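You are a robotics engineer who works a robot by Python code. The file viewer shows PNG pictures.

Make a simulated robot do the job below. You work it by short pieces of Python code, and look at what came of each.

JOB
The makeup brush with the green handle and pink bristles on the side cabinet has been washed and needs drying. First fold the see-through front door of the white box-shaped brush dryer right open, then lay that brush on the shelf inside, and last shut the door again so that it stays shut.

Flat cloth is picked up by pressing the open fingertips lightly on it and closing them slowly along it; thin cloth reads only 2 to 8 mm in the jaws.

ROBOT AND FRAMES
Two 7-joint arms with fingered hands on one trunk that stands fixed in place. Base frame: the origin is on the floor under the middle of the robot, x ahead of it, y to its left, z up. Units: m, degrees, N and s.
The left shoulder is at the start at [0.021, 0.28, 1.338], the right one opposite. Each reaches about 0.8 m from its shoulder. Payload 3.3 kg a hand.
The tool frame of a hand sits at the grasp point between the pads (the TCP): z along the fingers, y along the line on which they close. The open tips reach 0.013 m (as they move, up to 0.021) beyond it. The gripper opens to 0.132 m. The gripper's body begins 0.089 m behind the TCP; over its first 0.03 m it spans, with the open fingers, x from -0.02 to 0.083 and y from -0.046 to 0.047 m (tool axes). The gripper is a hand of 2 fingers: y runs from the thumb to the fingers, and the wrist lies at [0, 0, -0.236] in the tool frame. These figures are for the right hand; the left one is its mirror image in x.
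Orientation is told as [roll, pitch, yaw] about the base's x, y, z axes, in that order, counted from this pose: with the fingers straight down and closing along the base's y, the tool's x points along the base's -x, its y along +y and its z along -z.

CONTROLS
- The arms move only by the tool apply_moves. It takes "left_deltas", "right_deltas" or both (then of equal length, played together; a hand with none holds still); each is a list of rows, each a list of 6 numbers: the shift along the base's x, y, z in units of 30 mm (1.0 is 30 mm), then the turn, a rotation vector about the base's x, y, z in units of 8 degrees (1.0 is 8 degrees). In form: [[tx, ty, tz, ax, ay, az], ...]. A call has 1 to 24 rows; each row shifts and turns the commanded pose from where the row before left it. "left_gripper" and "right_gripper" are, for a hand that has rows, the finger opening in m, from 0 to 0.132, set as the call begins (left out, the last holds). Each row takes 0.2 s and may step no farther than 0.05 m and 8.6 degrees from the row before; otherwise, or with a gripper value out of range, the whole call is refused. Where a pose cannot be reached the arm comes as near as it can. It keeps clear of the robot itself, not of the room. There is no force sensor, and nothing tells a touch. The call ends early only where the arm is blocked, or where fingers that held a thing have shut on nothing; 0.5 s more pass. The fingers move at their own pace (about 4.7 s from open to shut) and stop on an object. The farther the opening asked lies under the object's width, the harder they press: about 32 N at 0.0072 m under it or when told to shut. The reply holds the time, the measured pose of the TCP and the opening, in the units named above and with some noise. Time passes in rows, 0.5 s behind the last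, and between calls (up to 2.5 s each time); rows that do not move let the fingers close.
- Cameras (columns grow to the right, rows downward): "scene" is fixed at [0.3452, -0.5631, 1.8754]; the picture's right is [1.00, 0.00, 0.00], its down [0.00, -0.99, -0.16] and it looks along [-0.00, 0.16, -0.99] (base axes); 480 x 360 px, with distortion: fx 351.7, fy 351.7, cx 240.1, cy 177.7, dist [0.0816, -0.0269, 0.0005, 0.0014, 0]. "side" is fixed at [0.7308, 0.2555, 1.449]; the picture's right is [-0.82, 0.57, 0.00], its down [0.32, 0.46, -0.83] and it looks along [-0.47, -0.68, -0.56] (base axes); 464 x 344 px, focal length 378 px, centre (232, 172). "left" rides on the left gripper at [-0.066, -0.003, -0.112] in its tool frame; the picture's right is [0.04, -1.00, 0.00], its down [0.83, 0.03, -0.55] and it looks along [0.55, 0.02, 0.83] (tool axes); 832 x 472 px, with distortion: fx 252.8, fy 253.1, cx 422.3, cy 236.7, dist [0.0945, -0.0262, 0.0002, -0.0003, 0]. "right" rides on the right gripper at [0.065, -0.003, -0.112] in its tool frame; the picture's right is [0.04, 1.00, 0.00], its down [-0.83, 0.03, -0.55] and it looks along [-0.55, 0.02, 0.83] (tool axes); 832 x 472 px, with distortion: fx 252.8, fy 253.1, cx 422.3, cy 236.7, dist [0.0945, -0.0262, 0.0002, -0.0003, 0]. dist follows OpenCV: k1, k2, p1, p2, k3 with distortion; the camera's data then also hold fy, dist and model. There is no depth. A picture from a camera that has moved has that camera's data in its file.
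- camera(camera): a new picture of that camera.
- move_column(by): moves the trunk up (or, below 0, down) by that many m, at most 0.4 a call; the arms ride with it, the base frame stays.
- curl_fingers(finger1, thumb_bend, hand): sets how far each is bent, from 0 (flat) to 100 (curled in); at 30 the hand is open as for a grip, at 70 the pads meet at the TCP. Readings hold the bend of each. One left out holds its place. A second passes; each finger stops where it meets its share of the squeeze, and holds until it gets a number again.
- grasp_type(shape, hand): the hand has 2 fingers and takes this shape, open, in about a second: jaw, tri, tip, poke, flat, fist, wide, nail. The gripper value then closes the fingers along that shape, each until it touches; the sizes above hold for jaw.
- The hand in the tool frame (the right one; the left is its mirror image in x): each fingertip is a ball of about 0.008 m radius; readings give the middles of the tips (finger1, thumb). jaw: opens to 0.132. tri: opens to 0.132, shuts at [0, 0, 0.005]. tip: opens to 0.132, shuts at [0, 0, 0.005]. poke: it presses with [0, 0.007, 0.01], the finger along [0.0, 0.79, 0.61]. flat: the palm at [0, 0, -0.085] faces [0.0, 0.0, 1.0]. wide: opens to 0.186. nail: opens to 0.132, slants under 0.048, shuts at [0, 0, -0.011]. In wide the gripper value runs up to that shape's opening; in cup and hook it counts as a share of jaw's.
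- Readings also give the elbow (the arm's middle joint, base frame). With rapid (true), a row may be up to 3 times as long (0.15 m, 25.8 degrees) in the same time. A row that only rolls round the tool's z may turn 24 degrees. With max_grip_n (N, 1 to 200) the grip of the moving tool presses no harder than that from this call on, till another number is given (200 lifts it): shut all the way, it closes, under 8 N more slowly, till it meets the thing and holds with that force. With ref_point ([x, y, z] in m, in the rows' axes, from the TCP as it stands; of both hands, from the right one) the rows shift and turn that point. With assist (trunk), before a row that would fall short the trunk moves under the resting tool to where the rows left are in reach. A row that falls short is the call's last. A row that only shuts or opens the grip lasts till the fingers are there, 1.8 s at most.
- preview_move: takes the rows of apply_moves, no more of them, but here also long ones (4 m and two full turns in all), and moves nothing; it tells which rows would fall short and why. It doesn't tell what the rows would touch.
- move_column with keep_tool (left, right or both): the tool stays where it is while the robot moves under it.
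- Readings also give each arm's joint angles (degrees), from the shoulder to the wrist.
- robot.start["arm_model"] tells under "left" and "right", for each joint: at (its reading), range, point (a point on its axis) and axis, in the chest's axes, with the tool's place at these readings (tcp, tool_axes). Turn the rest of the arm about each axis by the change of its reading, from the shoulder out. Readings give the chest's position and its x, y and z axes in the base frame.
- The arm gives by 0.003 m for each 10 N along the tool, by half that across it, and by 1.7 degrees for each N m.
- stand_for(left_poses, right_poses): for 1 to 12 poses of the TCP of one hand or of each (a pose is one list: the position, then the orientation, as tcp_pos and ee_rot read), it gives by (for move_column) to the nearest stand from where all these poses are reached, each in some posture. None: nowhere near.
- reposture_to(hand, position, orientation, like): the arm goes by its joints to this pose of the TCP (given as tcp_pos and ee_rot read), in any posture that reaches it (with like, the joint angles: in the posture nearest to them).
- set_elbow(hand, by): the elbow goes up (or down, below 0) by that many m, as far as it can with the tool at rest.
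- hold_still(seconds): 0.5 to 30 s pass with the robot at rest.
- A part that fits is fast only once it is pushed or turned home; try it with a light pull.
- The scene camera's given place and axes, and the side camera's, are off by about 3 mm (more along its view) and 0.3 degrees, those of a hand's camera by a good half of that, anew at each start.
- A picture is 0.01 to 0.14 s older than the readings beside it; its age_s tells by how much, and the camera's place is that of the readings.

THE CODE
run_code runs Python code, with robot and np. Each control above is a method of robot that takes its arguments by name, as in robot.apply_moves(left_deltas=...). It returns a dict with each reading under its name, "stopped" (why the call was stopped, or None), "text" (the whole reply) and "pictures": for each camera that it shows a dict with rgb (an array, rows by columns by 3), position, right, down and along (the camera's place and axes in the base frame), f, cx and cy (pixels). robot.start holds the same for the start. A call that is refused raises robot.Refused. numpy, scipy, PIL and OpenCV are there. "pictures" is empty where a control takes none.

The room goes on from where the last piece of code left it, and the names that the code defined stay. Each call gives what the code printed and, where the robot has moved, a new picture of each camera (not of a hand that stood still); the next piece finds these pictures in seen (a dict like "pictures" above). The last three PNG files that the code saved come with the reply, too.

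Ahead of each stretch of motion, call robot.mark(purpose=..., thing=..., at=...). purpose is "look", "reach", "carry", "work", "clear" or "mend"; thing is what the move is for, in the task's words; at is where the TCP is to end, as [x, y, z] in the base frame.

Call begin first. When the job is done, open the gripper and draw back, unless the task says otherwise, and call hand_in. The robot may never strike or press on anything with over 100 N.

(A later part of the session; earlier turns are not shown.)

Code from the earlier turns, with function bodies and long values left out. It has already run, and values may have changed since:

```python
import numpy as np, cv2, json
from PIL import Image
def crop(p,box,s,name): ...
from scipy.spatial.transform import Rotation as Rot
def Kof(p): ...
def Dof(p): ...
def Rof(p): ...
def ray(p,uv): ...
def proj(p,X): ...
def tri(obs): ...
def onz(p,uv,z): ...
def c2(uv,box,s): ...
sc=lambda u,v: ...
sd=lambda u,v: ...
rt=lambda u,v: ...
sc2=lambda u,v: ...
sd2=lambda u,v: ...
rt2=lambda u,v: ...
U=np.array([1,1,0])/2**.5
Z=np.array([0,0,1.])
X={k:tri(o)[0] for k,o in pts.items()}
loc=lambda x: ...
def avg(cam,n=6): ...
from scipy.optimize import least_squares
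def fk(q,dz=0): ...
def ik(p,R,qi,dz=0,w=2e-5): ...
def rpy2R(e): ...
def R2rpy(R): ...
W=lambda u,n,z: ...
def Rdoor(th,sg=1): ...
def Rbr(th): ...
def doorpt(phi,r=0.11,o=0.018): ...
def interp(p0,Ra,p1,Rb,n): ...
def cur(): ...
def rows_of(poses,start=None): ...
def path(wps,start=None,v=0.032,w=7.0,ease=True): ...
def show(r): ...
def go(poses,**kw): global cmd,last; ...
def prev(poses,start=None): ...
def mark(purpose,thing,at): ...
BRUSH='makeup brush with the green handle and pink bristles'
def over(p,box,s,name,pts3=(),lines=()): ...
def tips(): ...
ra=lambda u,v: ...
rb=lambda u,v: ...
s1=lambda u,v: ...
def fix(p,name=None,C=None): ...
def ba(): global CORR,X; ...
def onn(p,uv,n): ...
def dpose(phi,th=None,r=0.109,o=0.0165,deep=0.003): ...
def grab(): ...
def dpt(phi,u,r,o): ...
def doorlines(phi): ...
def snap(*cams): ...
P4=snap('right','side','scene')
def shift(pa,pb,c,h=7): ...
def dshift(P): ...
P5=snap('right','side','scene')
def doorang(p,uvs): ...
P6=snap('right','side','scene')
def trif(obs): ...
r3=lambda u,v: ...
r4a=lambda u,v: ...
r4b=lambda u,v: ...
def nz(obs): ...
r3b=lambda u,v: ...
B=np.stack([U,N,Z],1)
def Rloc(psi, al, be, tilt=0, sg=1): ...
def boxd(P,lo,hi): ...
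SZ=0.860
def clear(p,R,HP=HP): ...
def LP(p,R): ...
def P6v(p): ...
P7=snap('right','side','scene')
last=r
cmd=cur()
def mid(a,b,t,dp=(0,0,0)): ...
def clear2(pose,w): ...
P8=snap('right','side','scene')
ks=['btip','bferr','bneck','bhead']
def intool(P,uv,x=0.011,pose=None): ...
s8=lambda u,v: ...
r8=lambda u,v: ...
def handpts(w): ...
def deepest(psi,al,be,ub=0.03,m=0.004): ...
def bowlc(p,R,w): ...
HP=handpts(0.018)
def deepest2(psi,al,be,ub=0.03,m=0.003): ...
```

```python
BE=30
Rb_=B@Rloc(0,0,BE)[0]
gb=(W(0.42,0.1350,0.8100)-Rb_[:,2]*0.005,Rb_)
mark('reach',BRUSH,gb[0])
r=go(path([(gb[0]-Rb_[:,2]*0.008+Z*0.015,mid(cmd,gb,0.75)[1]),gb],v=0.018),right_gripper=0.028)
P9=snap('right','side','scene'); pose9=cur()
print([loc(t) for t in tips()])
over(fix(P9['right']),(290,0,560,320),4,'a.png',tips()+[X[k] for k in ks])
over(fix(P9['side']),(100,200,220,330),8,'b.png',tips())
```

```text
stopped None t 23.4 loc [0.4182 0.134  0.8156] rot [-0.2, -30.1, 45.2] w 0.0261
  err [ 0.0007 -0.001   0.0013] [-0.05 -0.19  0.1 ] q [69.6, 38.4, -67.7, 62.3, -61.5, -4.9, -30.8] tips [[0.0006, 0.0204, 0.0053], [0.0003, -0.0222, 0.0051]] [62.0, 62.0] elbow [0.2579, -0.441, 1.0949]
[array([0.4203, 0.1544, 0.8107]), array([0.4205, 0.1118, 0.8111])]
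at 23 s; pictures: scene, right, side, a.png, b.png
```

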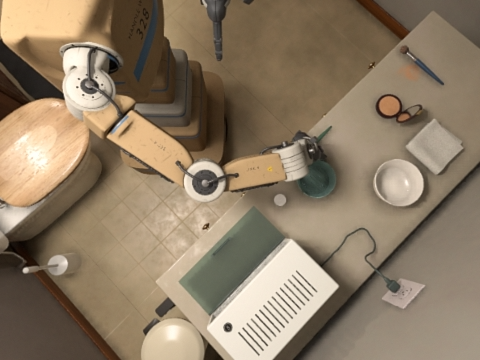

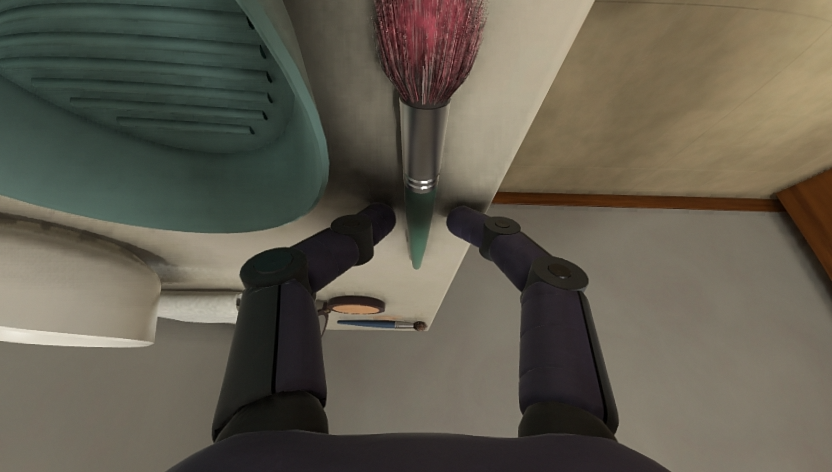

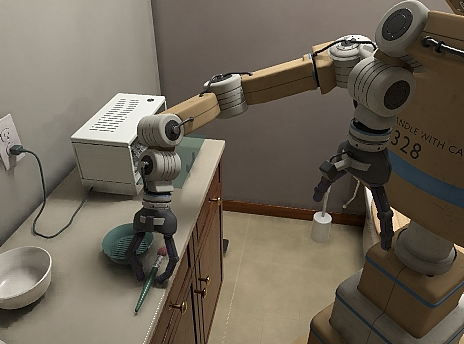

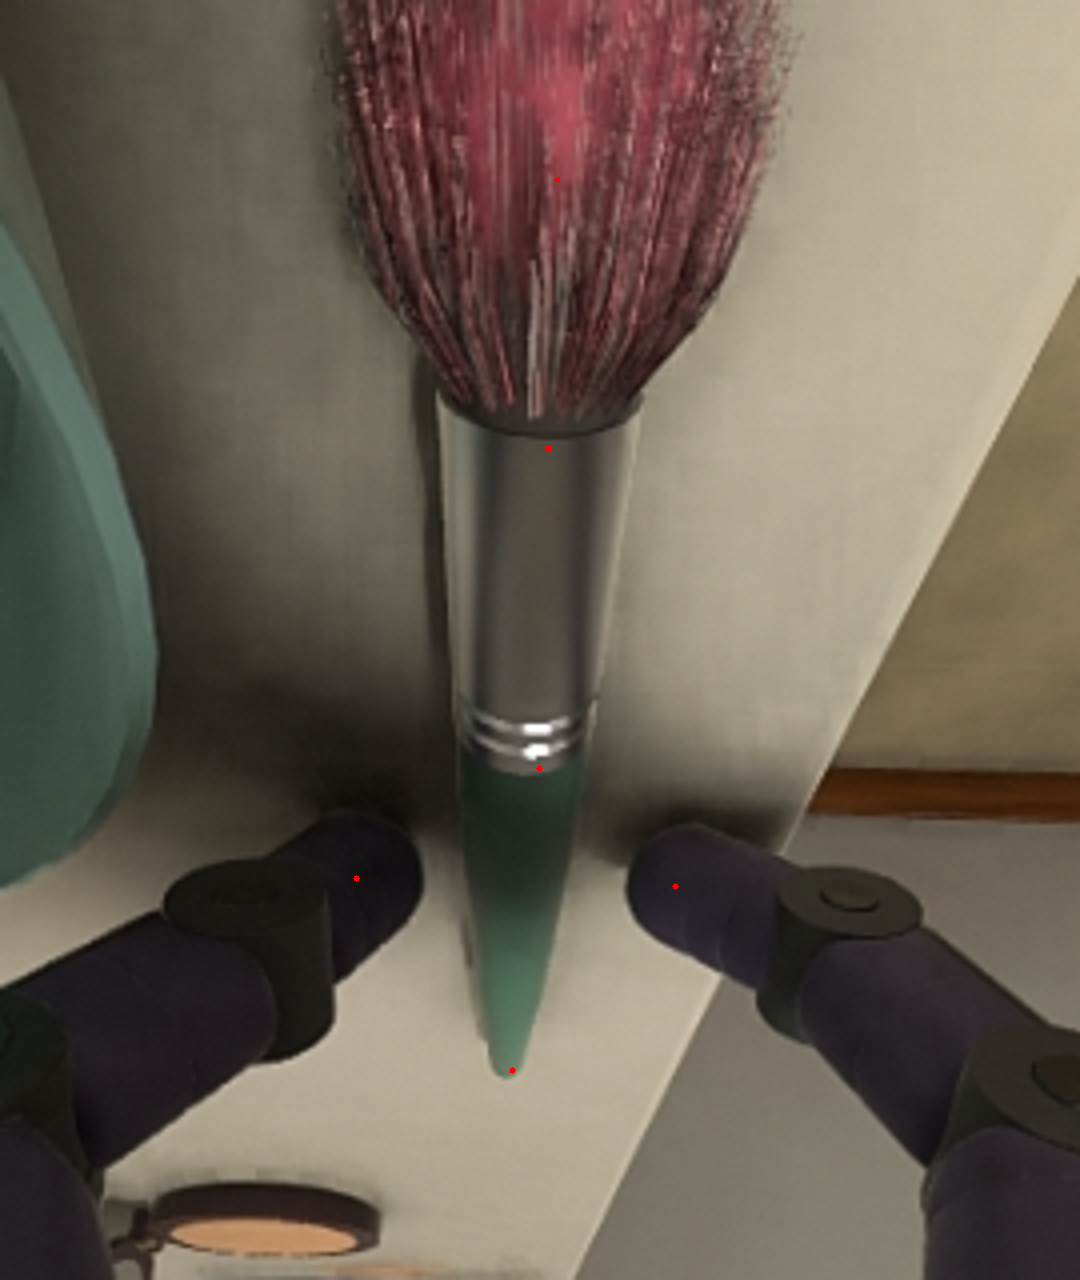

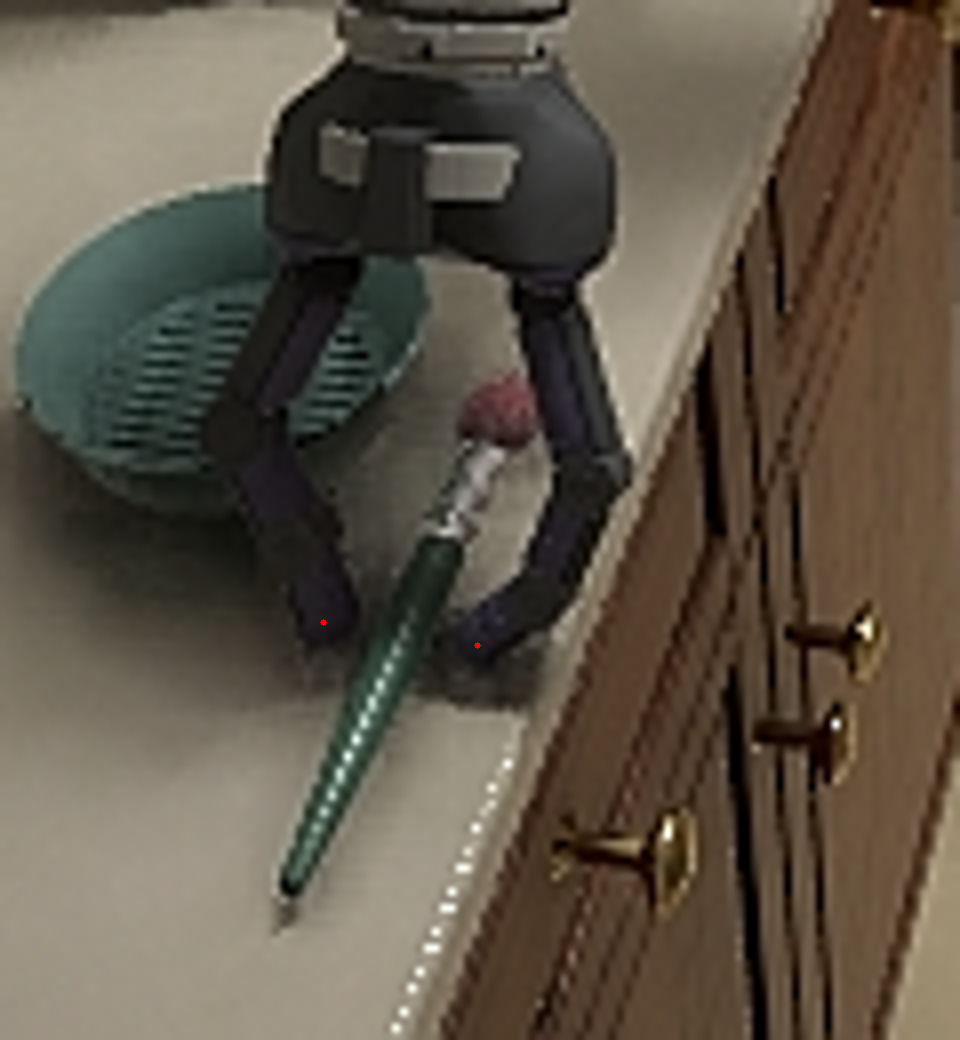

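```python
r9=lambda u,v:(P9['right'],c2((u,v),(290,0),4))
print('tip',trif([r8(514,972),r9(507,1063)]))
print('ferr',trif([r8(534,578),r9(524,746)]))
print('neck',trif([r8(543,297),r9(540,397)]))
print('neckL',trif([r8(484,295),r9(437,393)]),trif([r8(603,298),r9(643,399)]))
print('edge',nz([r8(822,400),r9(905,620),(P5['right'],(420,206)),(P6['right'],(420,231))]))
# tip ball centres as seen
for uv in [(360,878),(690,887)]: print(loc(onz(fix(P9['right']),r9(*uv)[1],0.811)))
```

```text
tip (array([0.4937, 0.1335, 0.8099]), [array([-0.6, -0. ]), array([0.8, 0. ])])
ferr (array([0.3874, 0.1339, 0.8139]), [array([-1.2, -0.1]), array([1.7, 0.1])])
neck (array([0.3539, 0.1338, 0.8079]), [array([-1. , -0.1]), array([1.6, 0.1])])
neckL (array([0.3535, 0.1264, 0.8087]), [array([-1.5, -0.4]), array([2.5, 0.6])]) (array([0.3539, 0.1413, 0.8076]), [array([-0.6,  0.1]), array([ 1. , -0.1])])
edge (array([0.1735, 0.7987]), array([-0.0003,  0.0004, -0.0005,  0.0006]))
[0.4206 0.1123 0.811 ]
[0.4199 0.1563 0.811 ]
at 23 s; pictures: none, as the robot has not moved
```

```python
g2=(cmd[0]-Z*0.003,cmd[1])
r=go([g2]*4,right_gripper=0.0,max_grip_n=9)
P10=snap('right','side'); pose10=cur()
print([loc(t) for t in tips()])
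over(fix(P10['right']),(290,0,560,320),4,'a.png',tips())
over(fix(P10['side']),(100,200,220,330),8,'b.png',tips())
```

```text
stopped None t 24.7 loc [0.4197 0.1331 0.8142] rot [-0.8, -30.4, 45.4] w 0.0087
  err [ 0.0022 -0.0019  0.0029] [-0.2  -0.77 -0.  ] q [69.5, 38.4, -67.7, 62.2, -60.9, -5.1, -31.0] tips [[-0.0012, 0.011, 0.0047], [-0.0003, -0.0153, 0.0049]] [68.0, 66.0] elbow [0.2589, -0.4407, 1.0942]
[array([0.4231, 0.144 , 0.8106]), array([0.4224, 0.1177, 0.8103])]
at 25 s; pictures: scene, right, side, a.png, b.png
```

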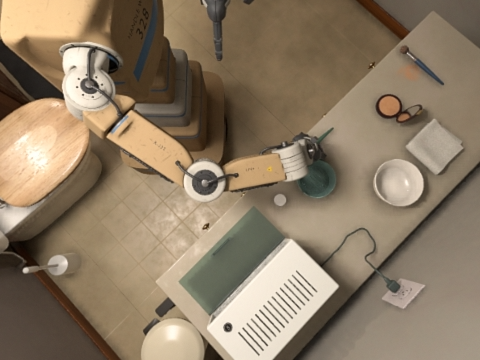

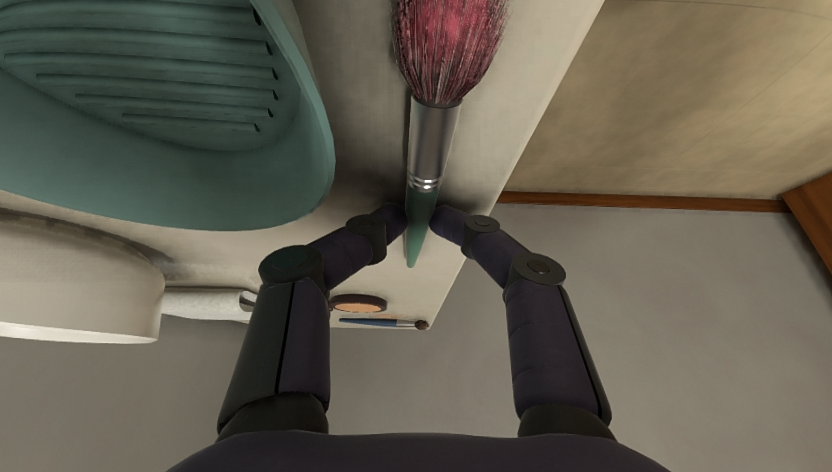

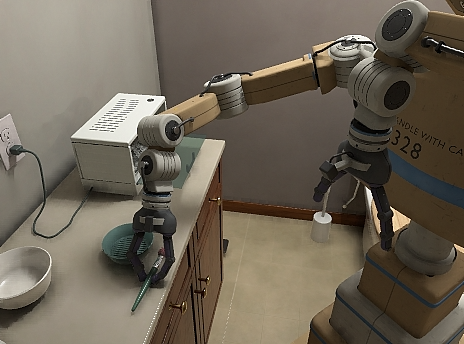

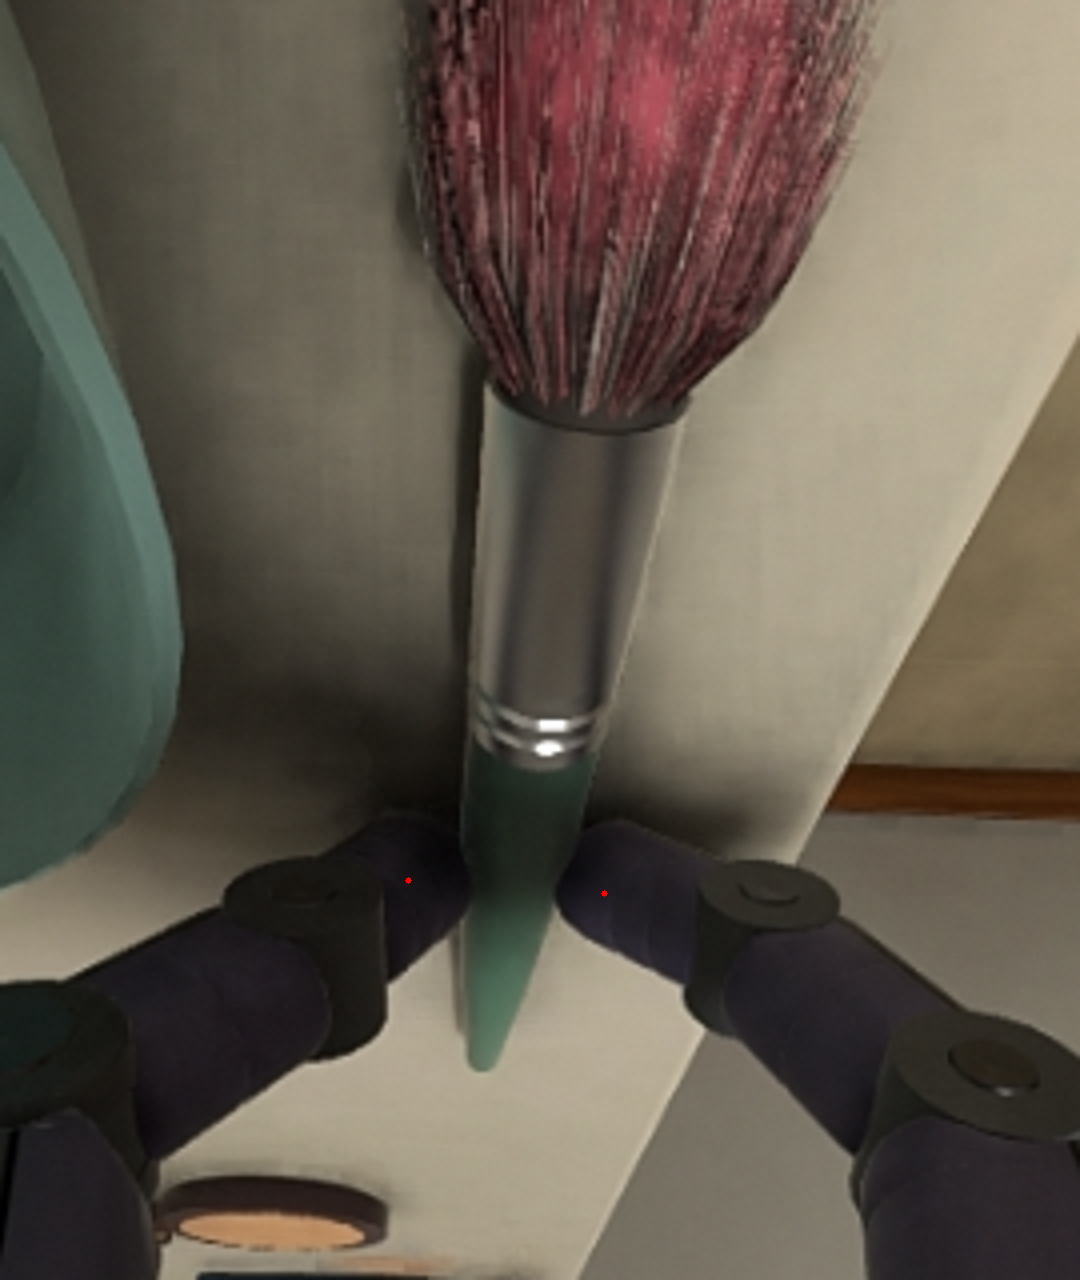

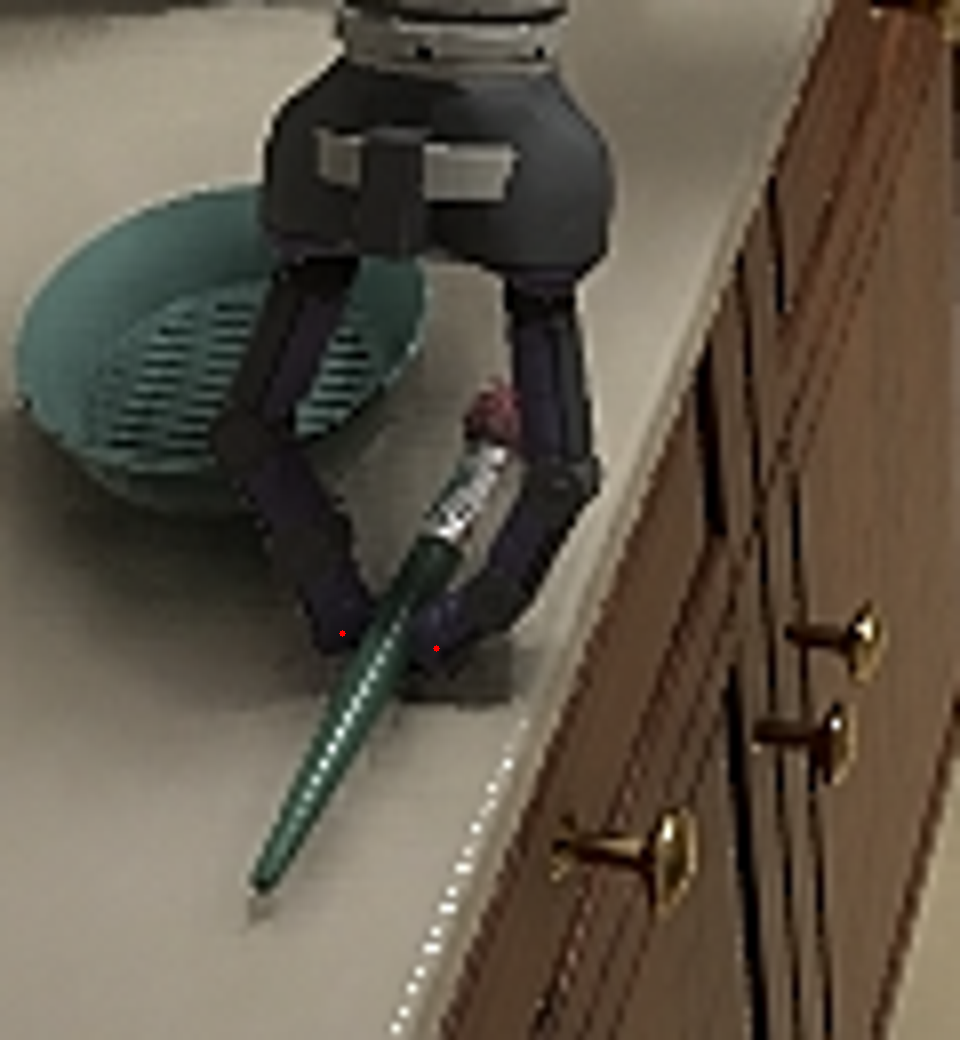

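```python
mark('carry',BRUSH,W(0.04,-0.026,0.884))
c0=cmd
r=go([(c0[0]+Z*d-U*e,c0[1]) for d,e in ((0.005,0),(0.012,0),(0.021,0),(0.032,0.002),(0.042,0.005))])
P11=snap('right','side','scene'); pose11=cur()
print([loc(t) for t in tips()])
over(fix(P11['right']),(290,0,560,320),4,'a.png',tips())
over(fix(P11['side']),(100,200,220,330),8,'b.png',tips())
```

```text
stopped None t 26.2 loc [0.411  0.1354 0.852 ] rot [0.0, -29.9, 45.2] w 0.0095
  err [-0.0015  0.0004 -0.0013] [-0.07  0.07  0.2 ] q [72.8, 40.9, -65.7, 67.5, -67.0, -5.6, -26.5] tips [[-0.0012, 0.011, 0.0047], [0.0001, -0.014, 0.0045]] [68.0, 67.0] elbow [0.2554, -0.4499, 1.1091]
[array([0.4143, 0.1464, 0.8485]), array([0.4132, 0.1214, 0.848 ])]
at 26 s; pictures: scene, right, side, a.png, b.png
```

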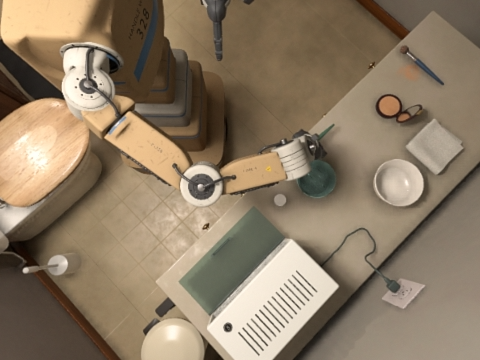

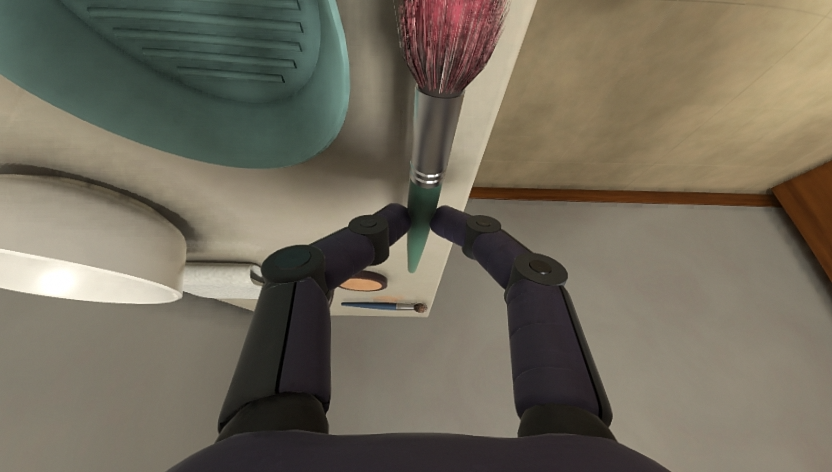

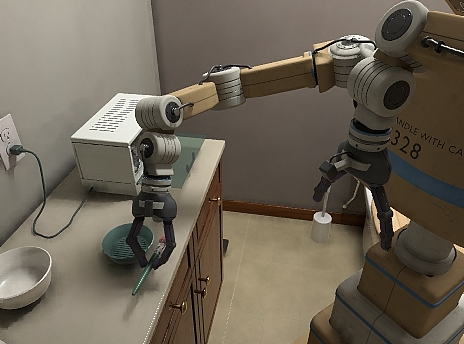

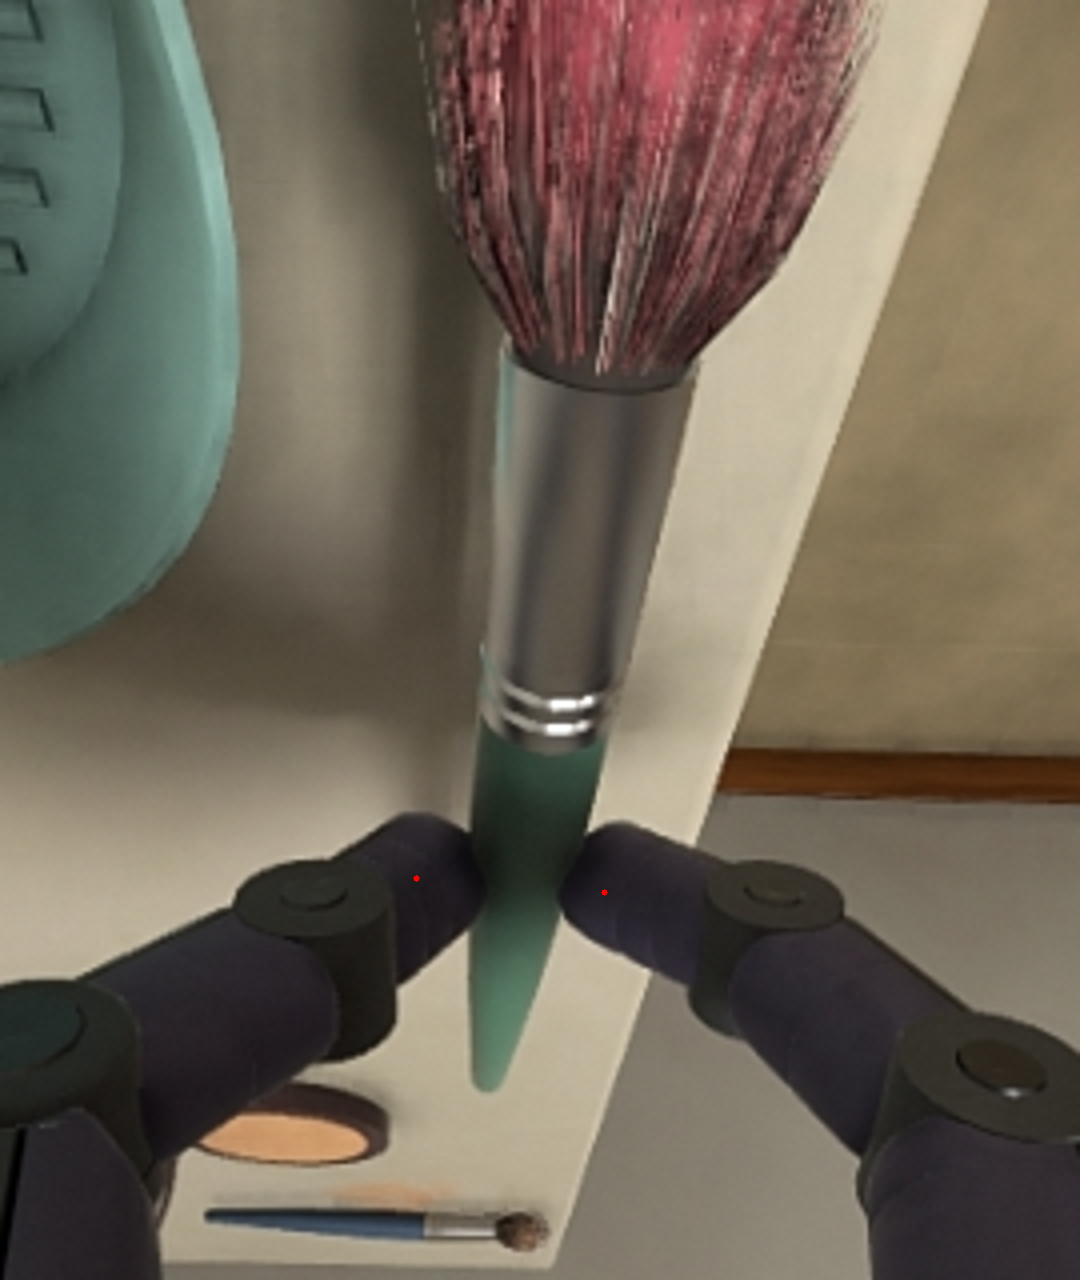

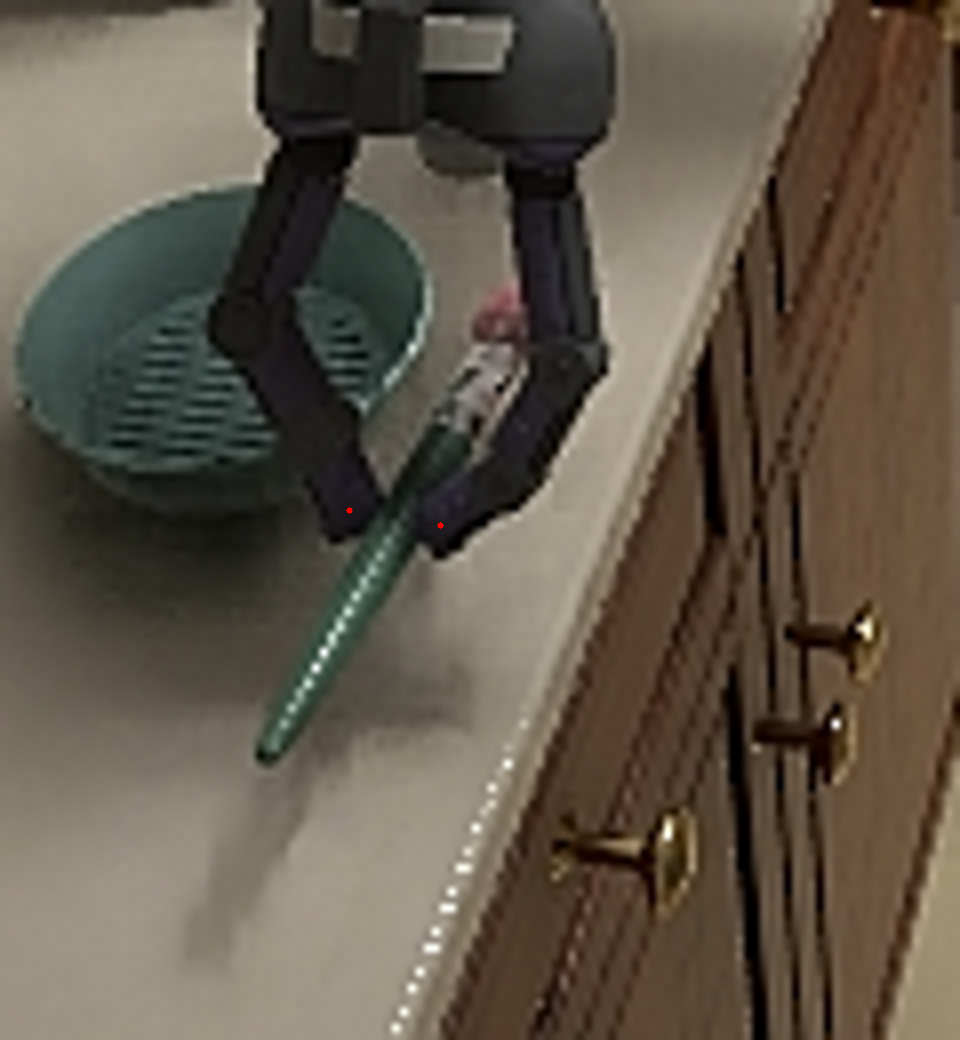

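```python
def totool(x,pose): return pose[1].T@(x-pose[0])
def fitbrush(P,pose,tip,ferr,neck,extra=()):
    # distances along the axis from the pinch point
    def f(x):
        g=x[:3]; d=np.array([x[3],x[4],x[5]]); d=d/np.linalg.norm(d); res=[(np.linalg.norm(x[3:6])-1)*100]
        w=lambda s:pose[0]+pose[1]@(g+d*(s+x[6]))
        for s,uv in ((0.0735,tip),(-0.0325,ferr),(-0.0685,neck)):
            if uv is not None: res+=list(proj(fix(P),w(s))[0]-uv)
        for s,(Q,uv) in extra: res+=list((proj(fix(Q),w(s))[0]-uv)*1.5)
        res+=list((g-np.mean(last['right_fingertips'],0))/0.001)+[x[6]/0.002]
        return res
    s=least_squares(f,[0,0,.005,-.87,0,.5,0],x_scale=0.01); g=s.x[:3]; d=s.x[3:6]/np.linalg.norm(s.x[3:6]); print('fit',g,d,s.x[6],np.round(s.fun,1)); return g,d
c9=lambda u,v:c2((u,v),(290,0),4)
gT,dT=fitbrush(P11['right'],pose11,c9(488,1077),c9(546,722),c9(601,355),[(0.0735,(P11['side'],c2((270,752),(100,200),8)))])
for uv in [(368,222.5),(290,262),(483,222.5),(541,264.5)]: print(intool(P11['right'],uv,0.011))
for uv in [(352,515),(327,440),(236,323),(312,150),(438,528),(522,478),(570,365),(540,165)]: print('side',intool(P11['side'],c2(uv,(100,200),8),0.0))
r7=lambda u,v:(P7['right'],c2((u,v),(0,60),2))
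print('ceil',loc(onn(fix(P7['right']),r7(840,416)[1],-0.004)),loc(onn(fix(P7['right']),r7(840,430)[1],-0.004)),loc(onn(fix(P7['right']),r7(680,228)[1],0.0)))
print('ceil',loc(onn(fix(P4['right']),r4b(200,846)[1],-0.004)),loc(onn(fix(P4['right']),r4b(200,903)[1],-0.004)),loc(onn(fix(P4['right']),r4b(200,299)[1],0.0)))
over(fix(P7['right']),(260,140,600,290),4,'a.png')
over(fix(P4['right']),(260,260,600,340),4,'b.png')
```

```text
fit [-0.0002 -0.0005  0.0049] [-0.8788 -0.0613  0.4733] -0.0008212773947125436 [-0.  -0.3  0.1 -0.2 -2.6 -0.1  1.7  0.7 -2.6  0.3  1.   0.3 -0.4]
[ 0.011  -0.0224 -0.0183]
[ 0.011  -0.0427 -0.0455]
[ 0.011   0.0275 -0.0149]
[ 0.011   0.0419 -0.0426]
side [ 0.     -0.0132  0.0056]
side [ 0.     -0.0213 -0.0133]
side [ 0.     -0.0482 -0.0409]
side [ 0.     -0.0308 -0.0888]
side [0.     0.0102 0.0059]
side [ 0.      0.0317 -0.0102]
side [ 0.      0.0421 -0.0413]
side [ 0.      0.0302 -0.092 ]
ceil [ 0.0028 -0.004   0.9619] [ 0.0032 -0.004   0.9726] [-0.087   0.      0.8443]
ceil [ 0.0429 -0.004   0.9652] [ 0.0428 -0.004   0.9763] [ 0.0421 -0.      0.8471]
at 26 s; pictures: a.png, b.png
```

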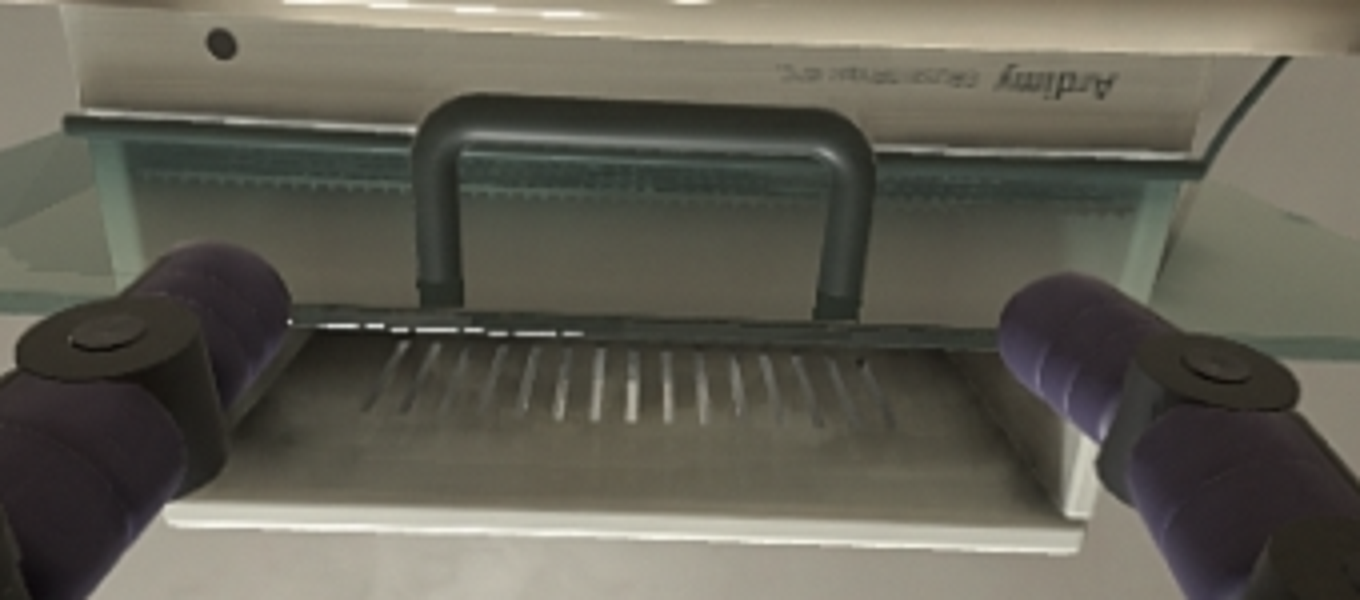

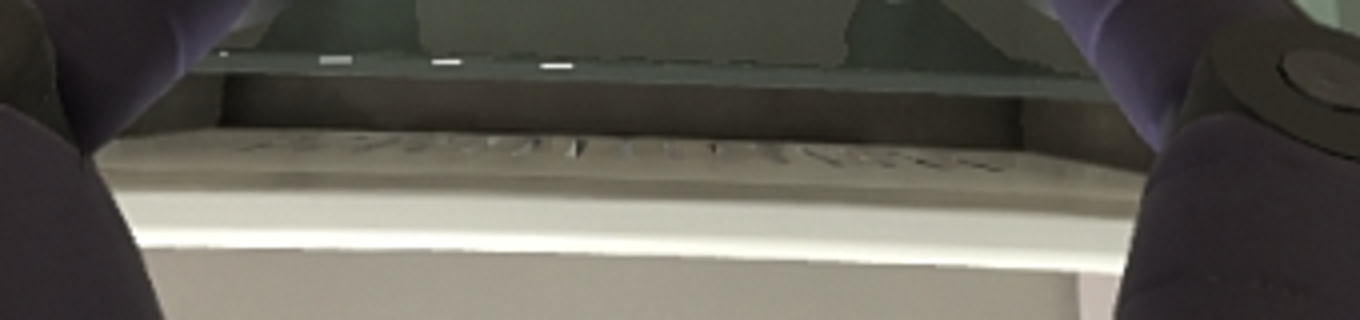

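```python
def Rplace(psi,al,tl):
    # tool axes from the brush frame
    e1=dT; e2=np.array([0,1.,0]); e2=e2-e1*(e1@e2); e2/=np.linalg.norm(e2); E=np.stack([e1,e2,np.cross(e1,e2)],1)
    G=(Rot.from_euler('z',-psi,degrees=True)*Rot.from_euler('y',-tl,degrees=True)*Rot.from_euler('x',-al,degrees=True)).as_matrix()
    return G@E.T
def ppose(g,psi,al,tl):
    R=Rplace(psi,al,tl); return LP(np.array(g)-R@gT,R)
def bpts(pose): return np.array([loc(pose[0]+pose[1]@(gT+dT*s)) for s in (-0.10,-0.085,0,0.077)])
for al in (44,47,50,53):
    for nb in (-0.026,-0.032,-0.038):
        for z in np.arange(.87,.9,.0005):
            tl=np.degrees(np.arcsin((z-0.872)/0.085)); P=ppose((0.02,nb,z),3,al,tl); c=clear2(P,0.012)
            if c[3]>0.0005 and c[4]>0.003: break
        print(al,nb,round(z,4),round(tl,1),c[:5],clear2(P,0.02)[:5])
PL=ppose((0.02,-0.032,0.881),3,48,6); PP=ppose((0.015,0.045,0.892),3,48,6)
ps=path([mid(cmd,PP,0.33,(0,0.025,0.032)),mid(cmd,PP,0.8,(-0.02,0.035,0.017)),PP],v=0.028,w=5)
print(len(ps))
for p in ps: print(clear2(p,0.012),bpts(p)[1])
print(bpts(PL))
prev(ps+[PL])
```

```text
44 -0.026 0.8795 5.1 [0.0001 0.1106 0.0259 0.001  0.0078] [-0.0002  0.1104  0.0259 -0.0015  0.0058]
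44 -0.032 0.8795 5.1 [-0.005   0.1106  0.0224  0.0007  0.0078] [-0.005   0.1104  0.0224 -0.0017  0.0058]
44 -0.038 0.88 5.4 [-0.0075  0.1105  0.0192  0.0009  0.0083] [-0.0075  0.1104  0.0192 -0.0015  0.0062]
47 -0.026 0.88 5.4 [0.0023 0.1105 0.028  0.0007 0.0065] [ 0.0016  0.1103  0.028  -0.0017  0.0043]
47 -0.032 0.8805 5.7 [-0.0003  0.1105  0.024   0.0006  0.0069] [-0.0005  0.1103  0.024  -0.0019  0.0048]
47 -0.038 0.8815 6.4 [-0.0053  0.1103  0.0203  0.0006  0.0078] [-0.0053  0.1101  0.0203 -0.0015  0.0057]
50 -0.026 0.881 6.1 [0.0045 0.1104 0.0299 0.0009 0.0057] [ 0.0037  0.1102  0.0299 -0.0018  0.0034]
50 -0.032 0.882 6.8 [0.0023 0.1102 0.0256 0.0006 0.0065] [ 0.0016  0.11    0.0256 -0.0017  0.0043]
50 -0.038 0.8835 7.8 [-0.0011  0.11    0.0215  0.0008  0.0079] [-0.0011  0.1097  0.0215 -0.001   0.0056]
53 -0.026 0.882 6.8 [0.0063 0.1102 0.032  0.0007 0.0049] [ 0.0052  0.11    0.032  -0.0018  0.0025]
53 -0.032 0.8835 7.8 [0.0038 0.11   0.0273 0.0006 0.0062] [ 0.0031  0.1097  0.0273 -0.0013  0.0038]
53 -0.038 0.885 8.8 [0.0023 0.1098 0.0231 0.0007 0.0075] [ 0.0016  0.1094  0.0231 -0.0013  0.0051]
17
[0.164  0.1664 0.4047 0.1833 0.1274 0.0464 0.0962 0.0216] [0.3163 0.1399 0.8533]
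[0.1547 0.1533 0.3875 0.176  0.1137 0.0577 0.1029 0.0292] [0.2908 0.1399 0.865 ]
[0.1431 0.1427 0.371  0.1715 0.1038 0.068  0.1132 0.0406] [0.265  0.1394 0.8756]
[0.1352 0.1352 0.3498 0.1693 0.0974 0.0761 0.1021 0.0499] [0.239  0.1383 0.884 ]
[0.1311 0.1311 0.327  0.1685 0.0936 0.0809 0.0886 0.0561] [0.2129 0.1366 0.8892]
[0.1274 0.1278 0.3042 0.1596 0.092  0.0821 0.0778 0.0583] [0.1863 0.1345 0.8907]
[0.1144 0.1138 0.2811 0.1481 0.0923 0.0824 0.0723 0.0672] [0.1582 0.1335 0.8914]
[0.1034 0.103  0.2584 0.1392 0.0686 0.0827 0.0722 0.0851] [0.1289 0.1332 0.8919]
[0.0993 0.099  0.2365 0.1294 0.0463 0.0828 0.0734 0.1078] [0.0994 0.1324 0.8923]
[0.0998 0.1001 0.2157 0.1241 0.0338 0.0828 0.0826 0.1323] [0.0703 0.1303 0.8926]
[0.0985 0.1046 0.196  0.1207 0.0323 0.0827 0.0976 0.1566] [0.0427 0.1259 0.8927]
[0.0939 0.1043 0.1767 0.1144 0.0315 0.0825 0.1147 0.1795] [0.0174 0.1181 0.8927]
[0.0852 0.1039 0.1569 0.1043 0.0311 0.0821 0.1317 0.2003] [-0.0049  0.1062  0.8926]
[0.0727 0.1045 0.1359 0.0905 0.0296 0.0806 0.1484 0.2192] [-0.025   0.0901  0.8914]
[0.0587 0.1104 0.1137 0.0745 0.0246 0.0756 0.1658 0.2385] [-0.0457  0.0721  0.888 ]
[0.0474 0.118  0.0967 0.0617 0.0202 0.0712 0.1791 0.253 ] [-0.0613  0.0575  0.8848]
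[0.0412 0.1231 0.0876 0.0549 0.0178 0.0688 0.1865 0.2607] [-0.0694  0.0494  0.8831]
[[-0.0793 -0.0268  0.8705]
 [-0.0644 -0.0276  0.8721]
 [ 0.02   -0.032   0.881 ]
 [ 0.0965 -0.036   0.889 ]]
every row is in reach
right fingertips at the last pose, as now bent (base frame): [[0.394, -0.678, 0.872], [0.405, -0.69, 0.89]]
at 26 s; pictures: scene, side
```

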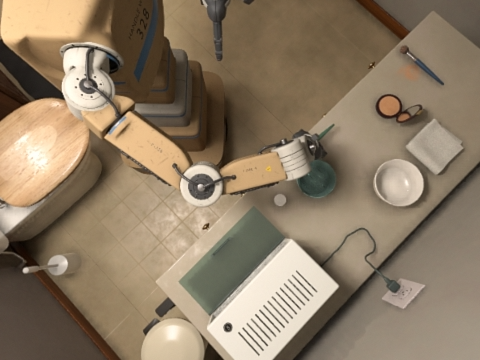

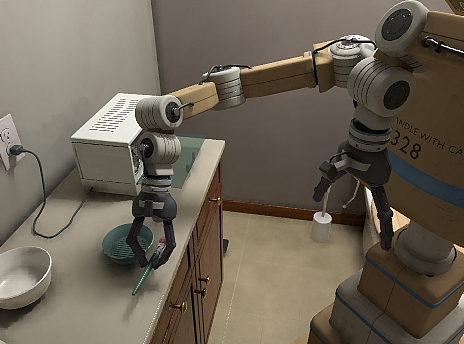

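```python
PL=ppose((0.025,-0.030,0.882),2,51,6.5); PP=ppose((0.022,0.035,0.892),2,51,3)
mark('carry',BRUSH,PL[0])
ps=path([mid(cmd,PP,0.33,(0,0.025,0.034)),mid(cmd,PP,0.8,(-0.02,0.035,0.017)),PP],v=0.028,w=5)
r=go(ps)
P12=snap('right','side','scene'); pose12=cur()
def boxlines():
    c=[W(*x) for x in [(-.139,-.012,SZ),(.139,-.012,SZ),(.139,-.152,SZ),(-.139,-.152,SZ),(-.139,-.012,SZ)]]
    o=[W(*x) for x in [(-.14,-.004,.85),(-.14,-.004,.964),(.14,-.004,.964),(.14,-.004,.85)]]
    return list(zip(c,c[1:]))+list(zip(o,o[1:]))
def bw(pose): return [pose[0]+pose[1]@(gT+dT*s) for s in (-0.0685,-0.0325,0.0735)]
over(fix(P12['right']),(0,0,832,472),2,'a.png',tips()+bw(pose12),boxlines()+doorlines(90))
over(fix(P12['side']),(100,80,250,210),8,'b.png',tips()+bw(pose12))
over(fix(P12['scene']),(160,190,320,340),7,'c.png',tips()+bw(pose12))
```

```text
stopped None t 30.1 loc [0.0183 0.0396 0.8936] rot [-54.6, -17.5, 68.2] w 0.009
  err [-0.0012  0.001  -0.0006] [-0.05  0.1   0.25] q [49.9, 109.4, -100.3, 108.4, 18.0, -6.5, -66.7] tips [[-0.0012, 0.011, 0.0047], [0.0001, -0.014, 0.0045]] [68.0, 67.0] elbow [-0.0275, -0.5649, 1.2213]
Traceback (most recent call last):
  File "code33", line 12, in <module>
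    over(fix(P12['right']),(0,0,832,472),2,'a.png',tips()+bw(pose12),boxlines()+doorlines(90))
    ~~~~^^^^^^^^^^^^^^^^^^^^^^^^^^^^^^^^^^^^^^^^^^^^^^^^^^^^^^^^^^^^^^^^^^^^^^^^^^^^^^^^^^^^^^
  File "code8", line 9, in over
    for u,v in zip(qs,qs[1:]): cv2.line(im,u,v,(255,255,0),1)
                               ~~~~~~~~^^^^^^^^^^^^^^^^^^^^^^
cv2.error: OpenCV(4.12.0) :-1: error: (-5:Bad argument) in function 'line'
> Overload resolution failed:
>  - Can't parse 'pt2'. Sequence item with index 0 has a wrong type
>  - Can't parse 'pt2'. Sequence item with index 0 has a wrong type
at 30 s; pictures: scene, right, side
```

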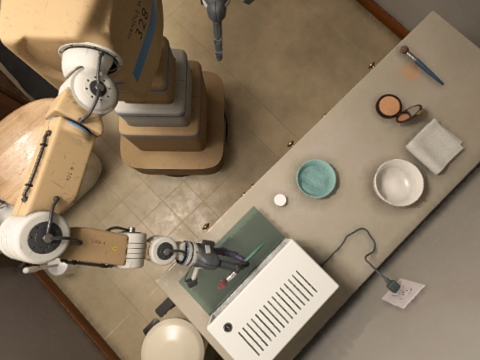

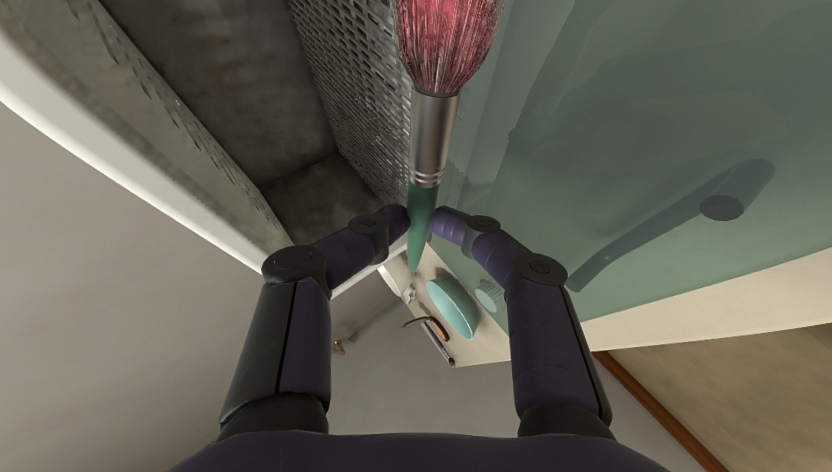

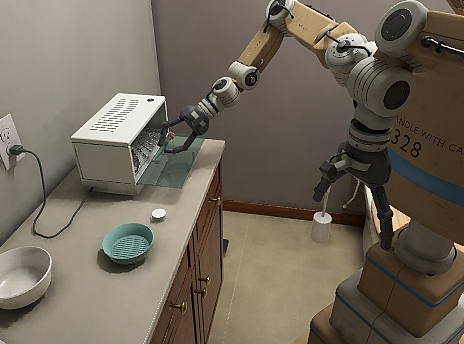

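```python
def over(p,box,s,name,pts3=(),lines=(),gain=1.0):
    im=Image.fromarray(p['rgb']).crop(box); im=np.array(im.resize((im.width*s,im.height*s),Image.BICUBIC))
    if gain!=1: im=(255*(im/255.)**(1/gain)).astype(np.uint8)
    def f(x):
        c=(x-p['position'])@Rof(p)
        if c[2]<0.01 or np.hypot(c[0],c[1])/c[2]>1.9: return None
        return tuple(int(round(v)) for v in (proj(p,x)[0]-box[:2]+.5)*s-.5)
    for x in pts3:
        if f(x): cv2.circle(im,f(x),3,(255,0,0),-1)
    for a,b in lines:
        qs=[f(a+(b-a)*t) for t in np.linspace(0,1,30)]
        for u,v in zip(qs,qs[1:]):
            if u and v: cv2.line(im,u,v,(255,255,0),1)
    Image.fromarray(im).save(name)
over(fix(P12['right']),(0,0,832,472),2,'a.png',tips()+bw(pose12),boxlines()+doorlines(90),1.4)
over(fix(P12['side']),(100,80,250,210),8,'b.png',tips()+bw(pose12),boxlines())
over(fix(P12['scene']),(160,190,320,340),7,'c.png',tips()+bw(pose12))
```

```text
at 30 s; pictures: a.png, b.png, c.png
```

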